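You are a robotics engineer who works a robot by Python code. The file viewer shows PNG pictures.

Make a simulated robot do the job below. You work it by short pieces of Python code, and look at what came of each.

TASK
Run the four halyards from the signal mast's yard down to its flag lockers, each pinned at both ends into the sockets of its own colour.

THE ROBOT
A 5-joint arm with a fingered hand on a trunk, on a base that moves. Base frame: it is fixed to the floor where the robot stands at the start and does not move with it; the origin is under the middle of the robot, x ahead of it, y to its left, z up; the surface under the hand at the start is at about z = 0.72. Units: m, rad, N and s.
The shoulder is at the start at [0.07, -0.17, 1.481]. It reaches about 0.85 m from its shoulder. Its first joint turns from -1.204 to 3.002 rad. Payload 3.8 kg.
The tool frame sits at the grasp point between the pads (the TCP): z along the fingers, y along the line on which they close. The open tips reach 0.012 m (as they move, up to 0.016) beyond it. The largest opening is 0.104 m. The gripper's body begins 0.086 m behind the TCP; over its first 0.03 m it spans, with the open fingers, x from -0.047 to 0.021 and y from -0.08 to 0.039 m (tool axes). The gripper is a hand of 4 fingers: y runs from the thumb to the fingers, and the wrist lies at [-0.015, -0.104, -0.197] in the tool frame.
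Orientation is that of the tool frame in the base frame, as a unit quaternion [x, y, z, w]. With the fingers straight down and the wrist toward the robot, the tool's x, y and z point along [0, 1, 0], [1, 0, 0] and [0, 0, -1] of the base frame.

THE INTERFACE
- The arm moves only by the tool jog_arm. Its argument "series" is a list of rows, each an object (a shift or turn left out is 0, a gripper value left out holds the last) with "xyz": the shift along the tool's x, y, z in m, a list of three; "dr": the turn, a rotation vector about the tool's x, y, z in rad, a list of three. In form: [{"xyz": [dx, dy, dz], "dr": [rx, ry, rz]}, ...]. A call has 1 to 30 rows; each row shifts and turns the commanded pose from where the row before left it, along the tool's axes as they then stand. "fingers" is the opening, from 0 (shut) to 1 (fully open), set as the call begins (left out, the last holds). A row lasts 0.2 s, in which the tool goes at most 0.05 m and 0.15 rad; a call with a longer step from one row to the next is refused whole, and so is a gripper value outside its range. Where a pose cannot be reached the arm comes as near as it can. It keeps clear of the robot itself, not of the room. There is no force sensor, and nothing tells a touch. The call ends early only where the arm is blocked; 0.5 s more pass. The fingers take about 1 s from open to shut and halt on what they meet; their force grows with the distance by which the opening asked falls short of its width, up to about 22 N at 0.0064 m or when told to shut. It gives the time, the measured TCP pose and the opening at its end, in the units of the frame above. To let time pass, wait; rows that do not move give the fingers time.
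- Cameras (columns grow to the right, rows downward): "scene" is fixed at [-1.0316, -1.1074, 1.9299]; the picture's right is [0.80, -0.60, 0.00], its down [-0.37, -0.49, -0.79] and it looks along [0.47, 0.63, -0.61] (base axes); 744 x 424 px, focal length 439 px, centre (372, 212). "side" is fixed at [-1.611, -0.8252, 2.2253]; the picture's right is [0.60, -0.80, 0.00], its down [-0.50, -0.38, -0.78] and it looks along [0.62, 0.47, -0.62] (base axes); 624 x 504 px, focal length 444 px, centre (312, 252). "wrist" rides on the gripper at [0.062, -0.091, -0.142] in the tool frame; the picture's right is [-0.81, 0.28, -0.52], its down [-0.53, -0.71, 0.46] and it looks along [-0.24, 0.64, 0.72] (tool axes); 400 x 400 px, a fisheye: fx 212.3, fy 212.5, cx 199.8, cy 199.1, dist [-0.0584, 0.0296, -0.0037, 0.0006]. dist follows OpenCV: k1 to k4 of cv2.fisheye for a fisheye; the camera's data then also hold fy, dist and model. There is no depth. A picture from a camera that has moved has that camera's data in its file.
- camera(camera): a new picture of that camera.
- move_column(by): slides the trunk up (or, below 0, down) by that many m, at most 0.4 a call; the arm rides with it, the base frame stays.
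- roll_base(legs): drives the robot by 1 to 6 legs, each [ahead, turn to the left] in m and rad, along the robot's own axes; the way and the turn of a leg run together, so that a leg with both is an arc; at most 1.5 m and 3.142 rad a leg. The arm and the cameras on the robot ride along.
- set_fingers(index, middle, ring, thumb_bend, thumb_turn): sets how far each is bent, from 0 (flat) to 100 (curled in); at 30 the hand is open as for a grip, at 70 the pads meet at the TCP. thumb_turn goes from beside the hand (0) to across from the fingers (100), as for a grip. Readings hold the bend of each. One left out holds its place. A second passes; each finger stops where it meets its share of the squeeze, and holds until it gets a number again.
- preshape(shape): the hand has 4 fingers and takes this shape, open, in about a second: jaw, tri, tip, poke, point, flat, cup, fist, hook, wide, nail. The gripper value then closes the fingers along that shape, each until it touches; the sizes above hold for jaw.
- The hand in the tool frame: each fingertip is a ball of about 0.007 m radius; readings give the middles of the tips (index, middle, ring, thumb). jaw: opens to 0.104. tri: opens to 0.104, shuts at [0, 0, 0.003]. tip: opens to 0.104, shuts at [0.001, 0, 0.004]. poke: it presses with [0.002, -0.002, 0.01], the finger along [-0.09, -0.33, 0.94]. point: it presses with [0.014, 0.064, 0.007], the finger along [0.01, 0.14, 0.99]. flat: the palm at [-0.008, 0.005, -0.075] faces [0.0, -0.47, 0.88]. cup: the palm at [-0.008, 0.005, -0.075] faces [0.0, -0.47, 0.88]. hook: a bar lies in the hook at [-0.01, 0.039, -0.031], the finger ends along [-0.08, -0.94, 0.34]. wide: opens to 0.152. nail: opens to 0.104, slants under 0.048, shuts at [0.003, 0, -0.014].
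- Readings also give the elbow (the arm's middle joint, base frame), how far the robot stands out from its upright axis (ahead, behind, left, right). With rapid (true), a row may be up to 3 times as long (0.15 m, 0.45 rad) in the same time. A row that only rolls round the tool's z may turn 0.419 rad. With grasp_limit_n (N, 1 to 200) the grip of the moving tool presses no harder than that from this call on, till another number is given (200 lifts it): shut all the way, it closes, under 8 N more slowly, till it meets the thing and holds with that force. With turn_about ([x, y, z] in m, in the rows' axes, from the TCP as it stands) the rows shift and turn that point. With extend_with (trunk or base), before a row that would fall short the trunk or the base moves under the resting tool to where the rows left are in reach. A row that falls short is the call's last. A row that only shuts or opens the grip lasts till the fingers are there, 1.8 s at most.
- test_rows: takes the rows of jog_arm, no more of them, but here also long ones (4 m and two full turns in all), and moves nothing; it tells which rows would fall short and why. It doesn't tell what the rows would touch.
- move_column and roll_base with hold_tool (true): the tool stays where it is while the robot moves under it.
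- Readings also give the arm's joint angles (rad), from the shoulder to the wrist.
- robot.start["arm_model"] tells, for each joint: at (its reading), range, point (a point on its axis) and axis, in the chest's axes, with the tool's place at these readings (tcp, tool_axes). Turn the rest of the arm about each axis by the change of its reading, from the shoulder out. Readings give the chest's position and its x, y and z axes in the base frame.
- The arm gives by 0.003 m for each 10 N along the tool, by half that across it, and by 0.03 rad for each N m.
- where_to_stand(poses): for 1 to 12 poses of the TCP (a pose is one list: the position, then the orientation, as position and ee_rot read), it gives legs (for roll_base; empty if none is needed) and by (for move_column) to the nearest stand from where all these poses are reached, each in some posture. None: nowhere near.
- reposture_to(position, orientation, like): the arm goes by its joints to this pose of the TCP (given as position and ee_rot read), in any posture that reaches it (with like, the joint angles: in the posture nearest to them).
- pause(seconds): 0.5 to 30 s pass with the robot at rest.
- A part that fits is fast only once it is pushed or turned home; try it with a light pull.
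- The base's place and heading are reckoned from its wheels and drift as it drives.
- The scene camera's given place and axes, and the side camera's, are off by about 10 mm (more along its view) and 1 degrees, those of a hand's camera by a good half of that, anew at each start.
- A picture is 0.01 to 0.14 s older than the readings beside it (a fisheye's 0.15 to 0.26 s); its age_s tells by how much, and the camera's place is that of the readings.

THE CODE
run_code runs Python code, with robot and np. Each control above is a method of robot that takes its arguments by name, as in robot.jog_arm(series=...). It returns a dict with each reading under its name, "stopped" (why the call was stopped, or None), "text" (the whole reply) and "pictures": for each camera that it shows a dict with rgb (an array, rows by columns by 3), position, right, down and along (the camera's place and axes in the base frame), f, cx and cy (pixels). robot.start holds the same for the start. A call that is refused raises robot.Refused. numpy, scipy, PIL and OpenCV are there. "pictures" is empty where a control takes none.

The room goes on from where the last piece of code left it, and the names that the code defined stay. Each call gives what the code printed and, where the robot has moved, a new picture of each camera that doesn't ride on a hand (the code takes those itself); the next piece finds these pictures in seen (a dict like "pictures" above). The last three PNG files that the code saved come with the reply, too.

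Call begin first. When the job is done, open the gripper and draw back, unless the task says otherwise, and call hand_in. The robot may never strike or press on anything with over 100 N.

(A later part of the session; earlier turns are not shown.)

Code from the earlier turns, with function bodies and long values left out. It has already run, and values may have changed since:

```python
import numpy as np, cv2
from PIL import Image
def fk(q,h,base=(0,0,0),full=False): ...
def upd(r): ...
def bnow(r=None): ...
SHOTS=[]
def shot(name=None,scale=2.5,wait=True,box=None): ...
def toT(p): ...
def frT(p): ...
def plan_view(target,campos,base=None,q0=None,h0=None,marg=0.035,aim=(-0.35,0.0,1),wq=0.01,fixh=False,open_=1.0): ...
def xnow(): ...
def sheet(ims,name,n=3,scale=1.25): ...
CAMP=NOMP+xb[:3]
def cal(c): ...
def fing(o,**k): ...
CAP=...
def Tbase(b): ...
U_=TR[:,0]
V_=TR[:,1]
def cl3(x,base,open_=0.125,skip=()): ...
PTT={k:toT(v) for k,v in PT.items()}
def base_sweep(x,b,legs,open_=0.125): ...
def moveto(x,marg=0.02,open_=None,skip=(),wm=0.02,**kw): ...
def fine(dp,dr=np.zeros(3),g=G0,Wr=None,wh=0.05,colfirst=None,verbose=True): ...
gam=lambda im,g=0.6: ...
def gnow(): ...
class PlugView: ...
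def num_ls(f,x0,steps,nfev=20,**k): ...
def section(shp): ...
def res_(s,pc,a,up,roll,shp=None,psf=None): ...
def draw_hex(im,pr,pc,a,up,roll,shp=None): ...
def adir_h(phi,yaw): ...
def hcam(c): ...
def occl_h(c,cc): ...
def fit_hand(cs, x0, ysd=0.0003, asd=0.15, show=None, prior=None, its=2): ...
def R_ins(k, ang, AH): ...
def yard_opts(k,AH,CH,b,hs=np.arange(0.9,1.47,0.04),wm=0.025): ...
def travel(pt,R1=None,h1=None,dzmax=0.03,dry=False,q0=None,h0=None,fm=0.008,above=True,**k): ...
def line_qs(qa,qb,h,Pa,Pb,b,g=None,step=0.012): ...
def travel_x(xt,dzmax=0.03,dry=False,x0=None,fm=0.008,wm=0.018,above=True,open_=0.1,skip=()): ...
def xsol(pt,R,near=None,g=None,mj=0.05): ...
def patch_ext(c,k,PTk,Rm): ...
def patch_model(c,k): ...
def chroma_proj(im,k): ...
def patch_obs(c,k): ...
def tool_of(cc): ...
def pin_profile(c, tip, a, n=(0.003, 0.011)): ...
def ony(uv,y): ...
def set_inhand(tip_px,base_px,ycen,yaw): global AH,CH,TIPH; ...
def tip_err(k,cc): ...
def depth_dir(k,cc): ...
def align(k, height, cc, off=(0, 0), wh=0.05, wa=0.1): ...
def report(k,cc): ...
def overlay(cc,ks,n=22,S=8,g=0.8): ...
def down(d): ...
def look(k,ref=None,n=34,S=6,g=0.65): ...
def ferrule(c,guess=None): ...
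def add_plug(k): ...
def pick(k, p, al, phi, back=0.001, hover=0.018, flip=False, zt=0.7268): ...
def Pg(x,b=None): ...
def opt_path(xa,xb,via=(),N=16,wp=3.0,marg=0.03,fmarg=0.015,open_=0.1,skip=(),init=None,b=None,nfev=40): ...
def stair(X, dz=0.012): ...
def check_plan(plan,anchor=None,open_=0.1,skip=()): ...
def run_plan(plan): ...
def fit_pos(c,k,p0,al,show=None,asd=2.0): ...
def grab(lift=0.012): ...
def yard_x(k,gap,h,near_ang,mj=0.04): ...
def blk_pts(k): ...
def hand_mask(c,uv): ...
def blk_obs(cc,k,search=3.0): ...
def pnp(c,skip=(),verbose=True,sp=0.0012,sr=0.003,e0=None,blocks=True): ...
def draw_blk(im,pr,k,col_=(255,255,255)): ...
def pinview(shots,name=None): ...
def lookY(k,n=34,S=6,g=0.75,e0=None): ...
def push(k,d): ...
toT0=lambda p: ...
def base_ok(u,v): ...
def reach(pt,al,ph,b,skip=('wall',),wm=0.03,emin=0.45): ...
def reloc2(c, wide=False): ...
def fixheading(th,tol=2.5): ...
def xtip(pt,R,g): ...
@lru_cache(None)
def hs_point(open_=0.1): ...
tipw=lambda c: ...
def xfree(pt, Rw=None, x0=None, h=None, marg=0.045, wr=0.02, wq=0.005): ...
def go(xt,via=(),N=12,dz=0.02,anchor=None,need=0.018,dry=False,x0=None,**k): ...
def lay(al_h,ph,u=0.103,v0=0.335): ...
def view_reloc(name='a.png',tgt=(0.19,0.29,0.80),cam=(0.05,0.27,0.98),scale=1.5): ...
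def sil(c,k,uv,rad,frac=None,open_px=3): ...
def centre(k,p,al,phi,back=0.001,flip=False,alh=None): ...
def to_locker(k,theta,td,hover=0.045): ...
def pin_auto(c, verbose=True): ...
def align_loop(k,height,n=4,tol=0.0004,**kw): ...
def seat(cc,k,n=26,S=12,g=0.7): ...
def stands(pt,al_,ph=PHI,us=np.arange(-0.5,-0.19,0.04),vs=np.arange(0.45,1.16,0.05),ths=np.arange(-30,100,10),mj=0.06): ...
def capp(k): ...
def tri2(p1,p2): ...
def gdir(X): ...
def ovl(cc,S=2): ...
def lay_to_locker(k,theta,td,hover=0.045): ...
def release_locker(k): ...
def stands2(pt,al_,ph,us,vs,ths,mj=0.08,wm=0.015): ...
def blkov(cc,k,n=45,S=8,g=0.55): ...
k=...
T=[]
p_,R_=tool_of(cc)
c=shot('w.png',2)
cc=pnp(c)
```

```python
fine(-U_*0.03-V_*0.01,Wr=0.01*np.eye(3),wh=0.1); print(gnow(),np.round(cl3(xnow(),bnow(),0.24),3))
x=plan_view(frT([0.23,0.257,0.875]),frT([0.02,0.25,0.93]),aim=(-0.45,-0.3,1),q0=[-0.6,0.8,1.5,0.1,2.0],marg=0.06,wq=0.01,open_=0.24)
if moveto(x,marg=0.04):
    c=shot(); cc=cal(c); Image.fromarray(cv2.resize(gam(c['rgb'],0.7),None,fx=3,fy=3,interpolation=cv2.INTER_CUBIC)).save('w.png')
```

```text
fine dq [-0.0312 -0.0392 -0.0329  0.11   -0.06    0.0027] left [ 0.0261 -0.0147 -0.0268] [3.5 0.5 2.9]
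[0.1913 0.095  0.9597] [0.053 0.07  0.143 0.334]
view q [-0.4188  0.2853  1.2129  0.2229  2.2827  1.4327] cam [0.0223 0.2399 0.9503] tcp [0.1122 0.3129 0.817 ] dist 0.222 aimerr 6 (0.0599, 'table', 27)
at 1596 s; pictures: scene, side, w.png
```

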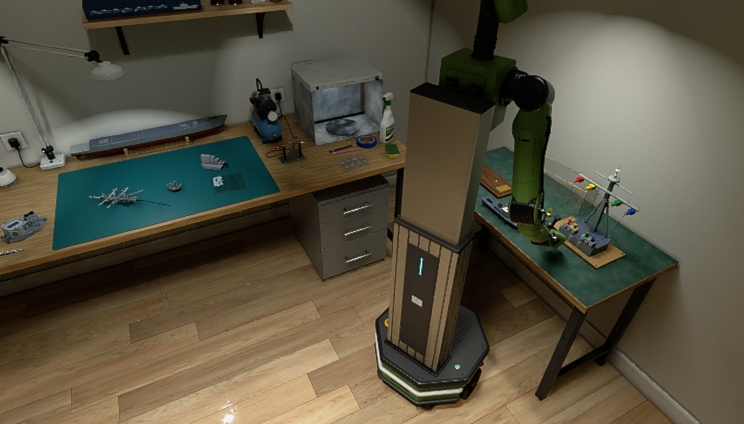

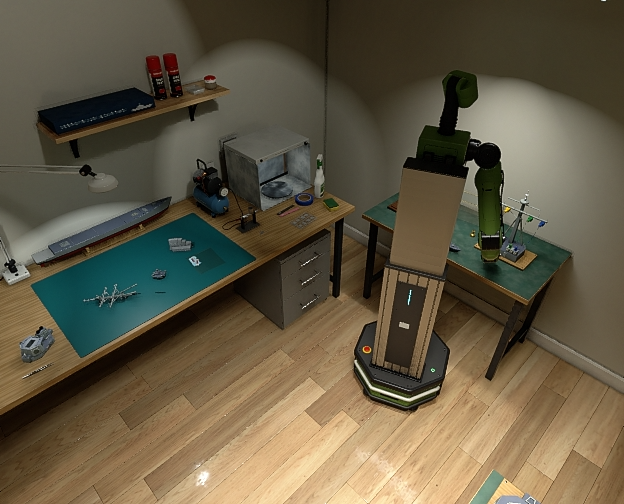

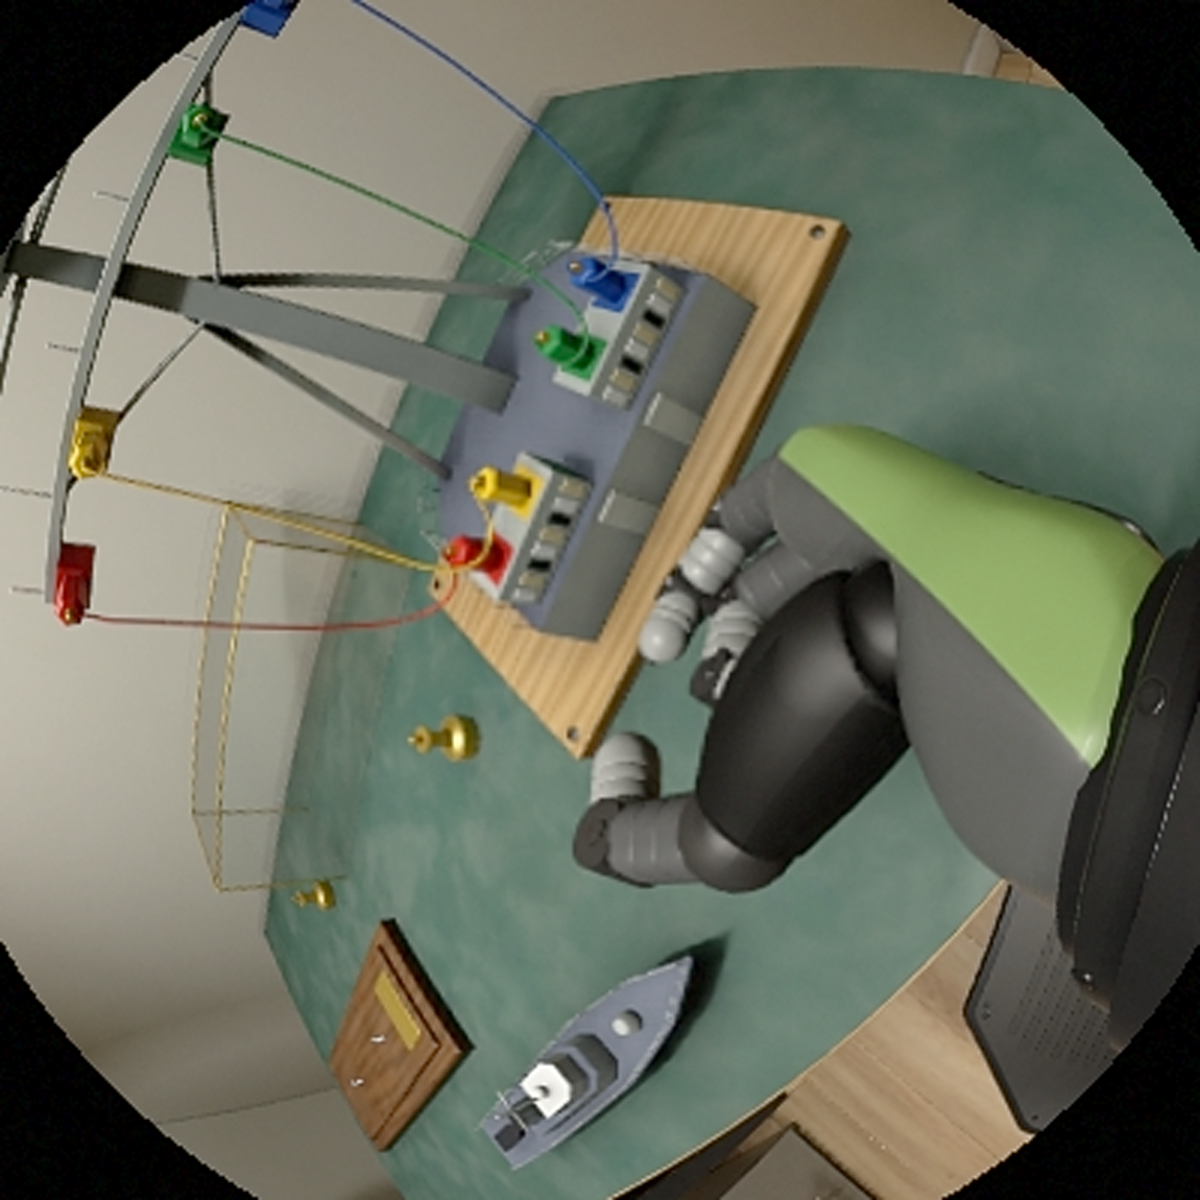

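```python
best=None
for q0 in ([-0.62,1.25,1.52,0.91,-0.57],[-0.6,1.0,1.9,0.3,-0.9],[-0.4,0.6,1.9,-0.8,0.0],[-0.8,1.3,2.1,0.4,-0.7]):
    x=plan_view(frT([0.221,0.257,0.80]),frT([0.09,0.24,0.81]),aim=(-0.3,-0.45,1),q0=q0,h0=1.15,marg=0.045,wq=0.005,open_=0.24)
    p_,R_=fk(x[:5],x[5],bnow()); e=np.linalg.norm(toT(p_+R_@CAMP)-[0.09,0.24,0.81])
    if best is None or e<best[0]: best=(e,x)
x=best[1]; print(best)
```

```text
view q [-0.4062  0.3423  1.4835  0.77   -2.2812  1.2824] cam [0.0847 0.2075 0.814 ] tcp [0.1738 0.337  0.8944] dist 0.146 aimerr 14 (0.0448, 'cordR', 4)
view q [-0.4495  0.3195  1.6372  0.5109 -2.5906  1.2545] cam [0.0733 0.2197 0.8276] tcp [0.1724 0.3592 0.8712] dist 0.155 aimerr 12 (0.0448, 'cordR', 4)
view q [-0.4146  0.4568  2.1648 -0.9947 -1.4708  1.2623] cam [0.023  0.2351 0.8986] tcp [0.1782 0.285  0.8308] dist 0.222 aimerr 37 (0.0437, 'lockL', 0)
view q [-0.55    0.6211  2.0664  0.0714 -2.2494  1.1603] cam [0.0996 0.217  0.8375] tcp [0.1839 0.3706 0.8596] dist 0.133 aimerr 18 (0.0449, 'house', 6)
(np.float64(0.03165322003992589), array([-0.4495,  0.3195,  1.6372,  0.5109, -2.5906,  1.2545]))
at 1596 s; pictures: none, as the robot has not moved
```

```python
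x=np.array([-0.4062,0.3423,1.4835,0.77,-2.2812,1.2824])
if moveto(x,marg=0.038):
    c=shot(); cc=cal(c); Image.fromarray(cv2.resize(gam(c['rgb'],0.7),None,fx=2.5,fy=2.5,interpolation=cv2.INTER_CUBIC)).save('w.png')
    sheet([seat(cc,kk,n=24,S=8,g=0.6) for kk in ('lR','lY','lG','lB')],'ins.png',4,1)
```

```text
at 1613 s; pictures: scene, side, w.png, ins.png
```

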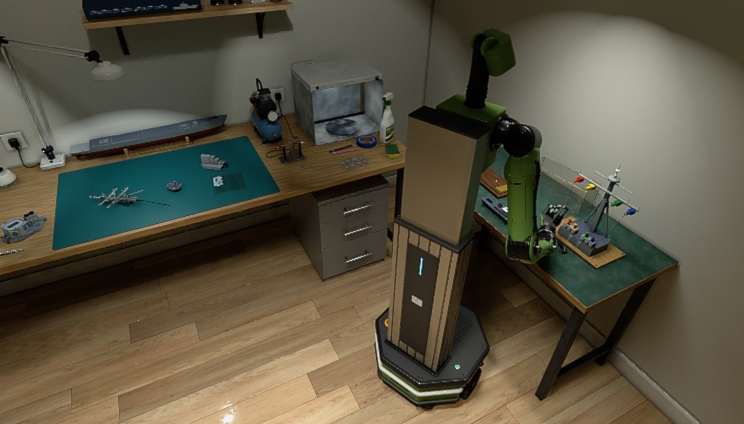

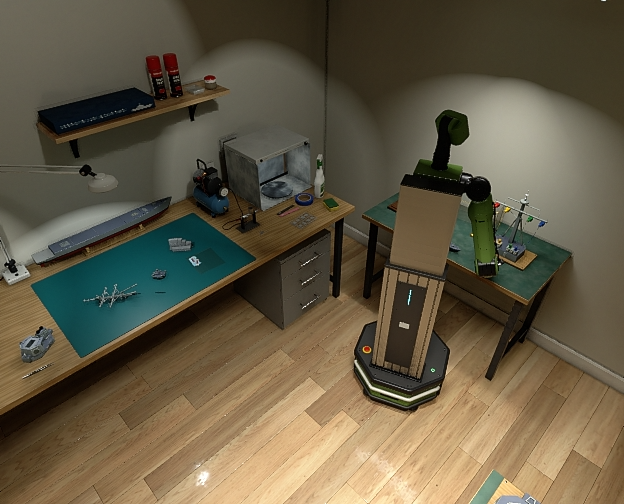

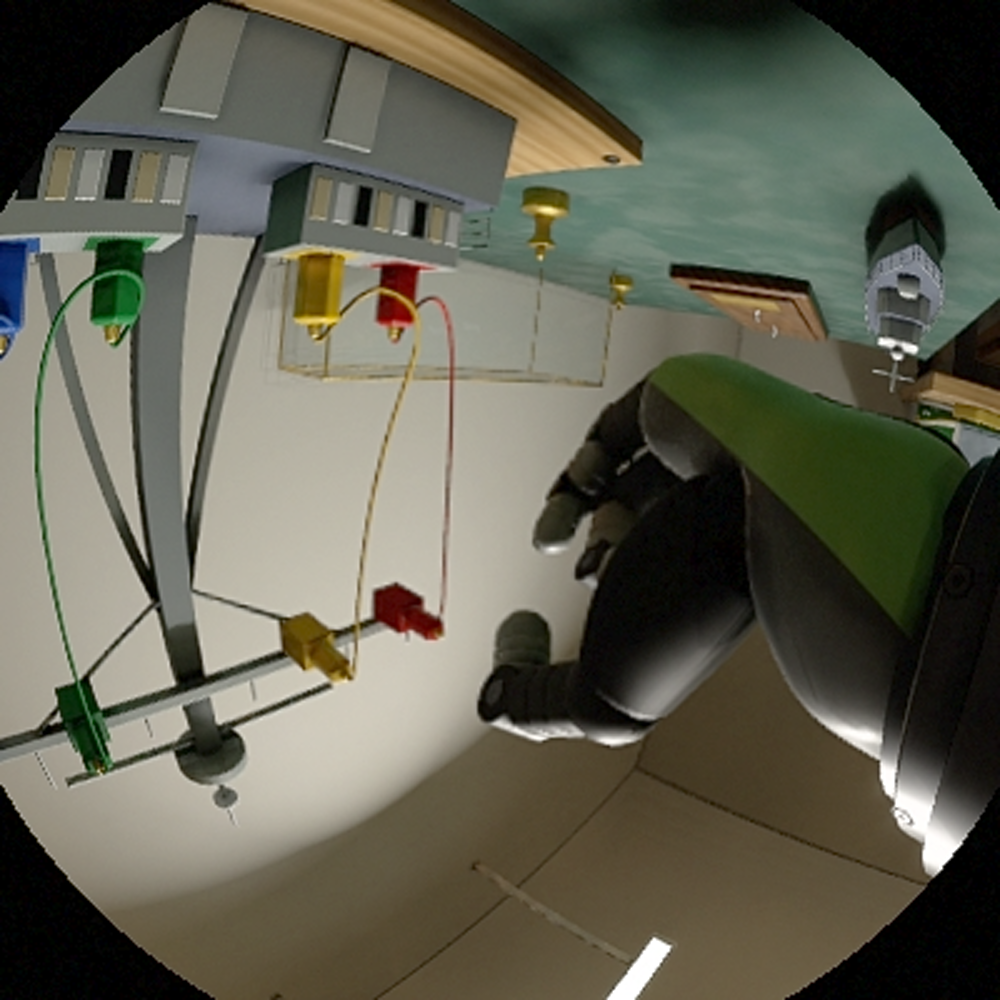

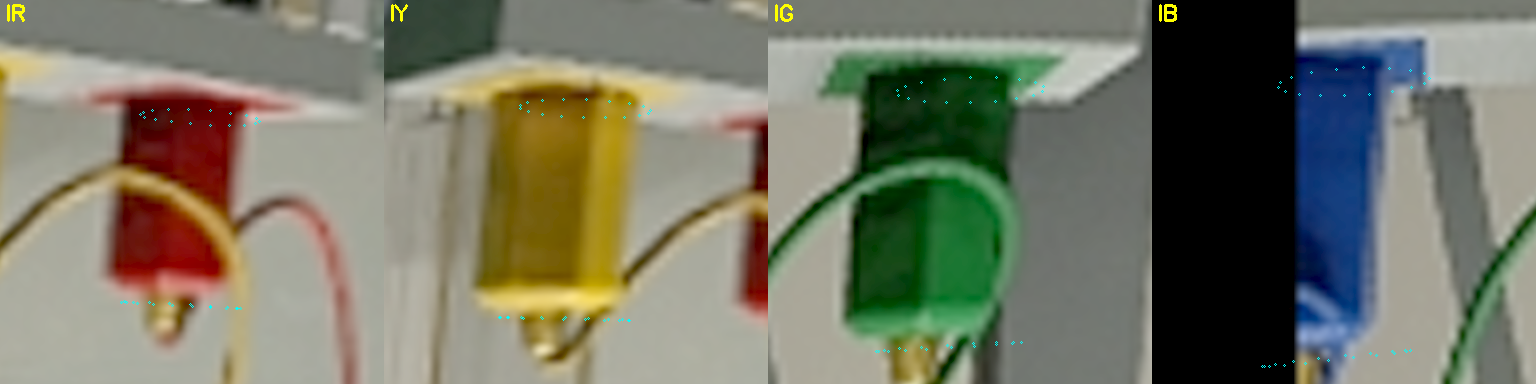

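```python
x=plan_view(frT([0.23,0.257,0.86]),frT([-0.03,0.25,1.12]),aim=(-0.35,-0.35,1),q0=[-0.7,1.0,2.0,-0.5,1.8],h0=1.45,marg=0.12,wq=0.01,open_=1.0)
ok=moveto(x,marg=0.038); print(ok)
if ok:
    fing(1.0,grasp_limit_n=20); upd(robot.pause(seconds=3))
    c=shot(); Image.fromarray(cv2.resize(gam(c['rgb'],0.75),None,fx=2.5,fy=2.5,interpolation=cv2.INTER_CUBIC)).save('w.png')
    print(base_sweep(xnow(),bnow(),[[-0.2,0]],1.0))
    r=upd(robot.roll_base(legs=[[-0.2,0]])); print(r['stopped'],Tbase(bnow()),gnow(),r['width'])
    upd(robot.pause(seconds=3)); c=shot(); Image.fromarray(cv2.resize(gam(c['rgb'],0.75),None,fx=2.5,fy=2.5,interpolation=cv2.INTER_CUBIC)).save('w2.png')
```

```text
view q [-0.7432  1.0044  2.2683 -1.1003  0.4649  1.4851] cam [-0.0347  0.2469  1.1397] tcp [0.0974 0.1816 1.0424] dist 0.385 aimerr 11 (0.1197, 'cordG', 2)
True
(0.1302, 'cordG', 2)
None [-0.5015  0.351  23.9204] [-0.0831  0.1122  1.0521] 0.1009
at 1634 s; pictures: scene, side, w.png, w2.png
```

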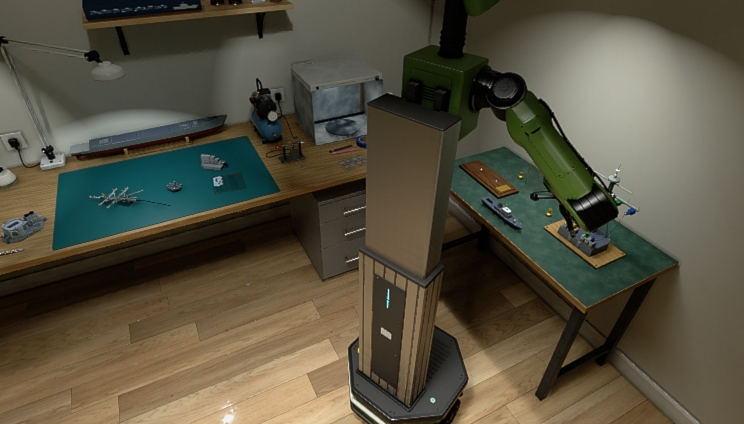

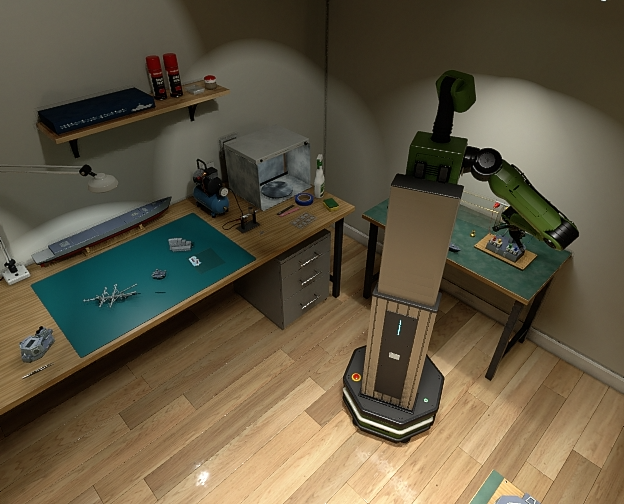

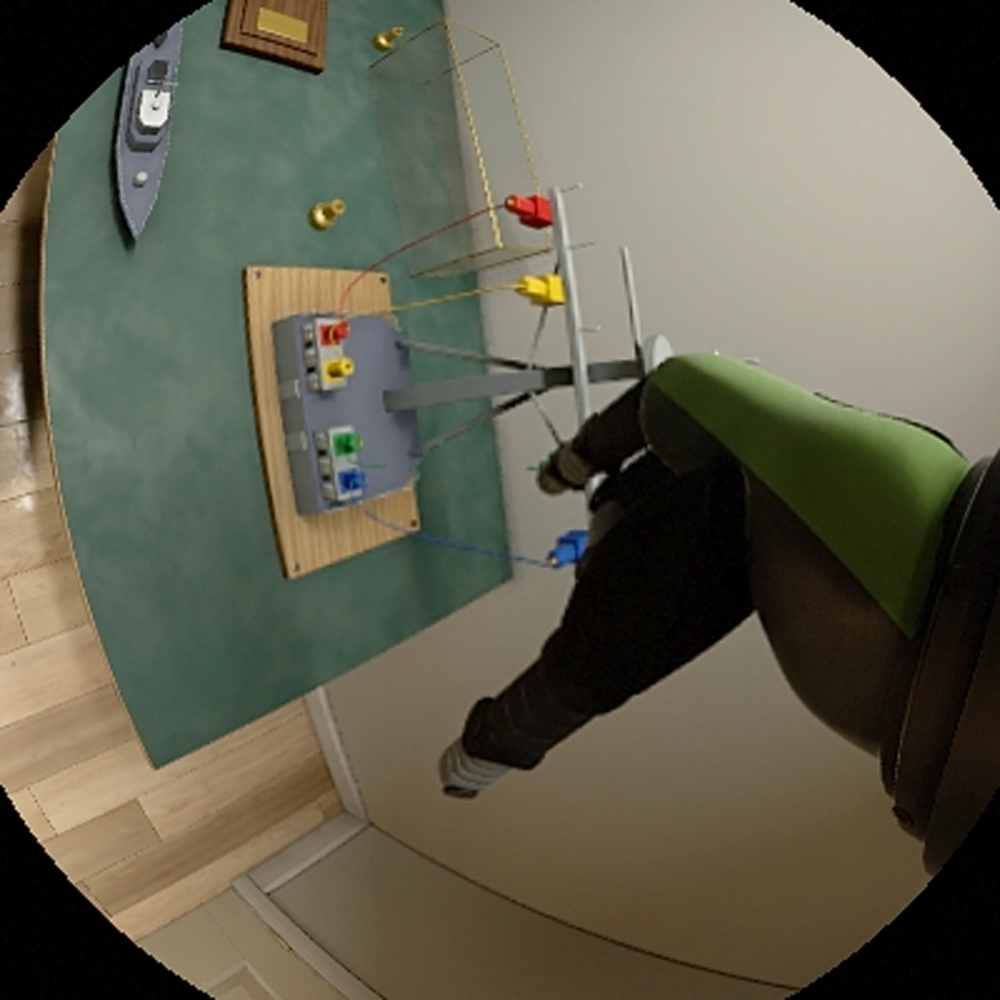

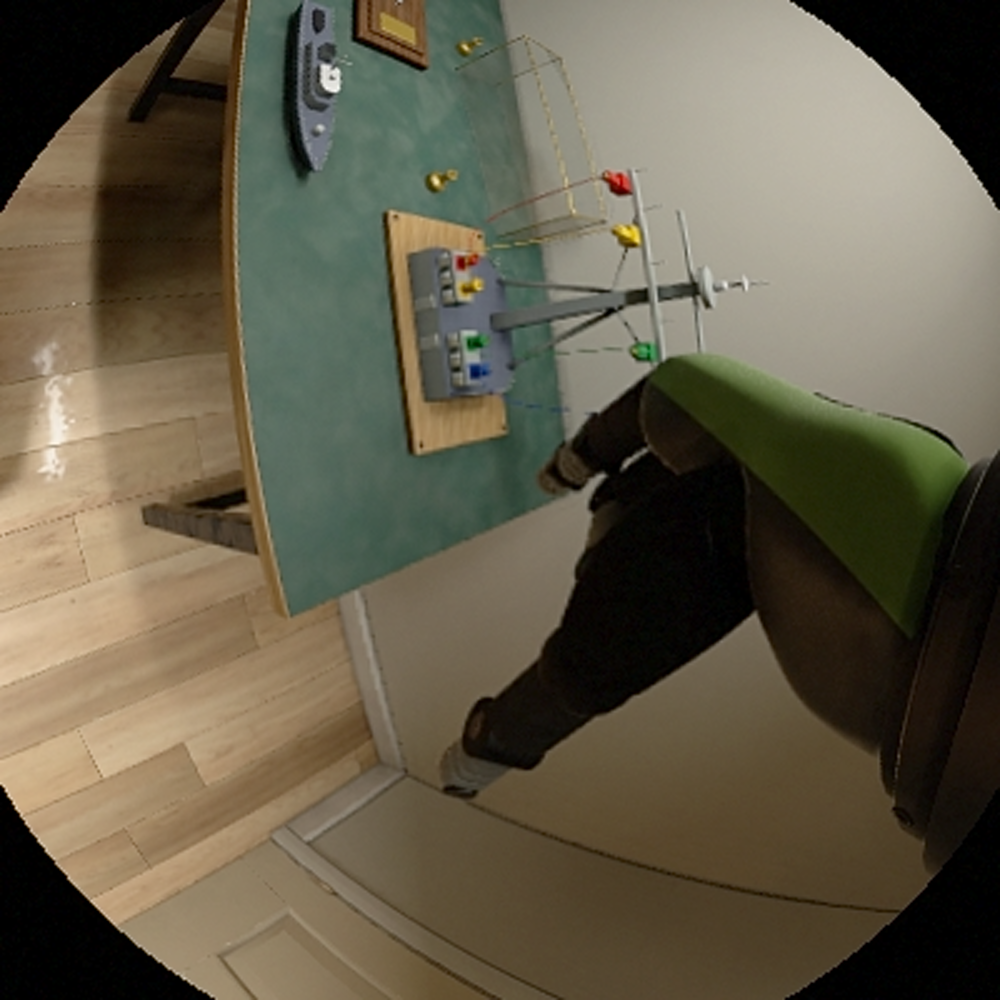

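Request:
hand_in()

```text
Handed in.
```

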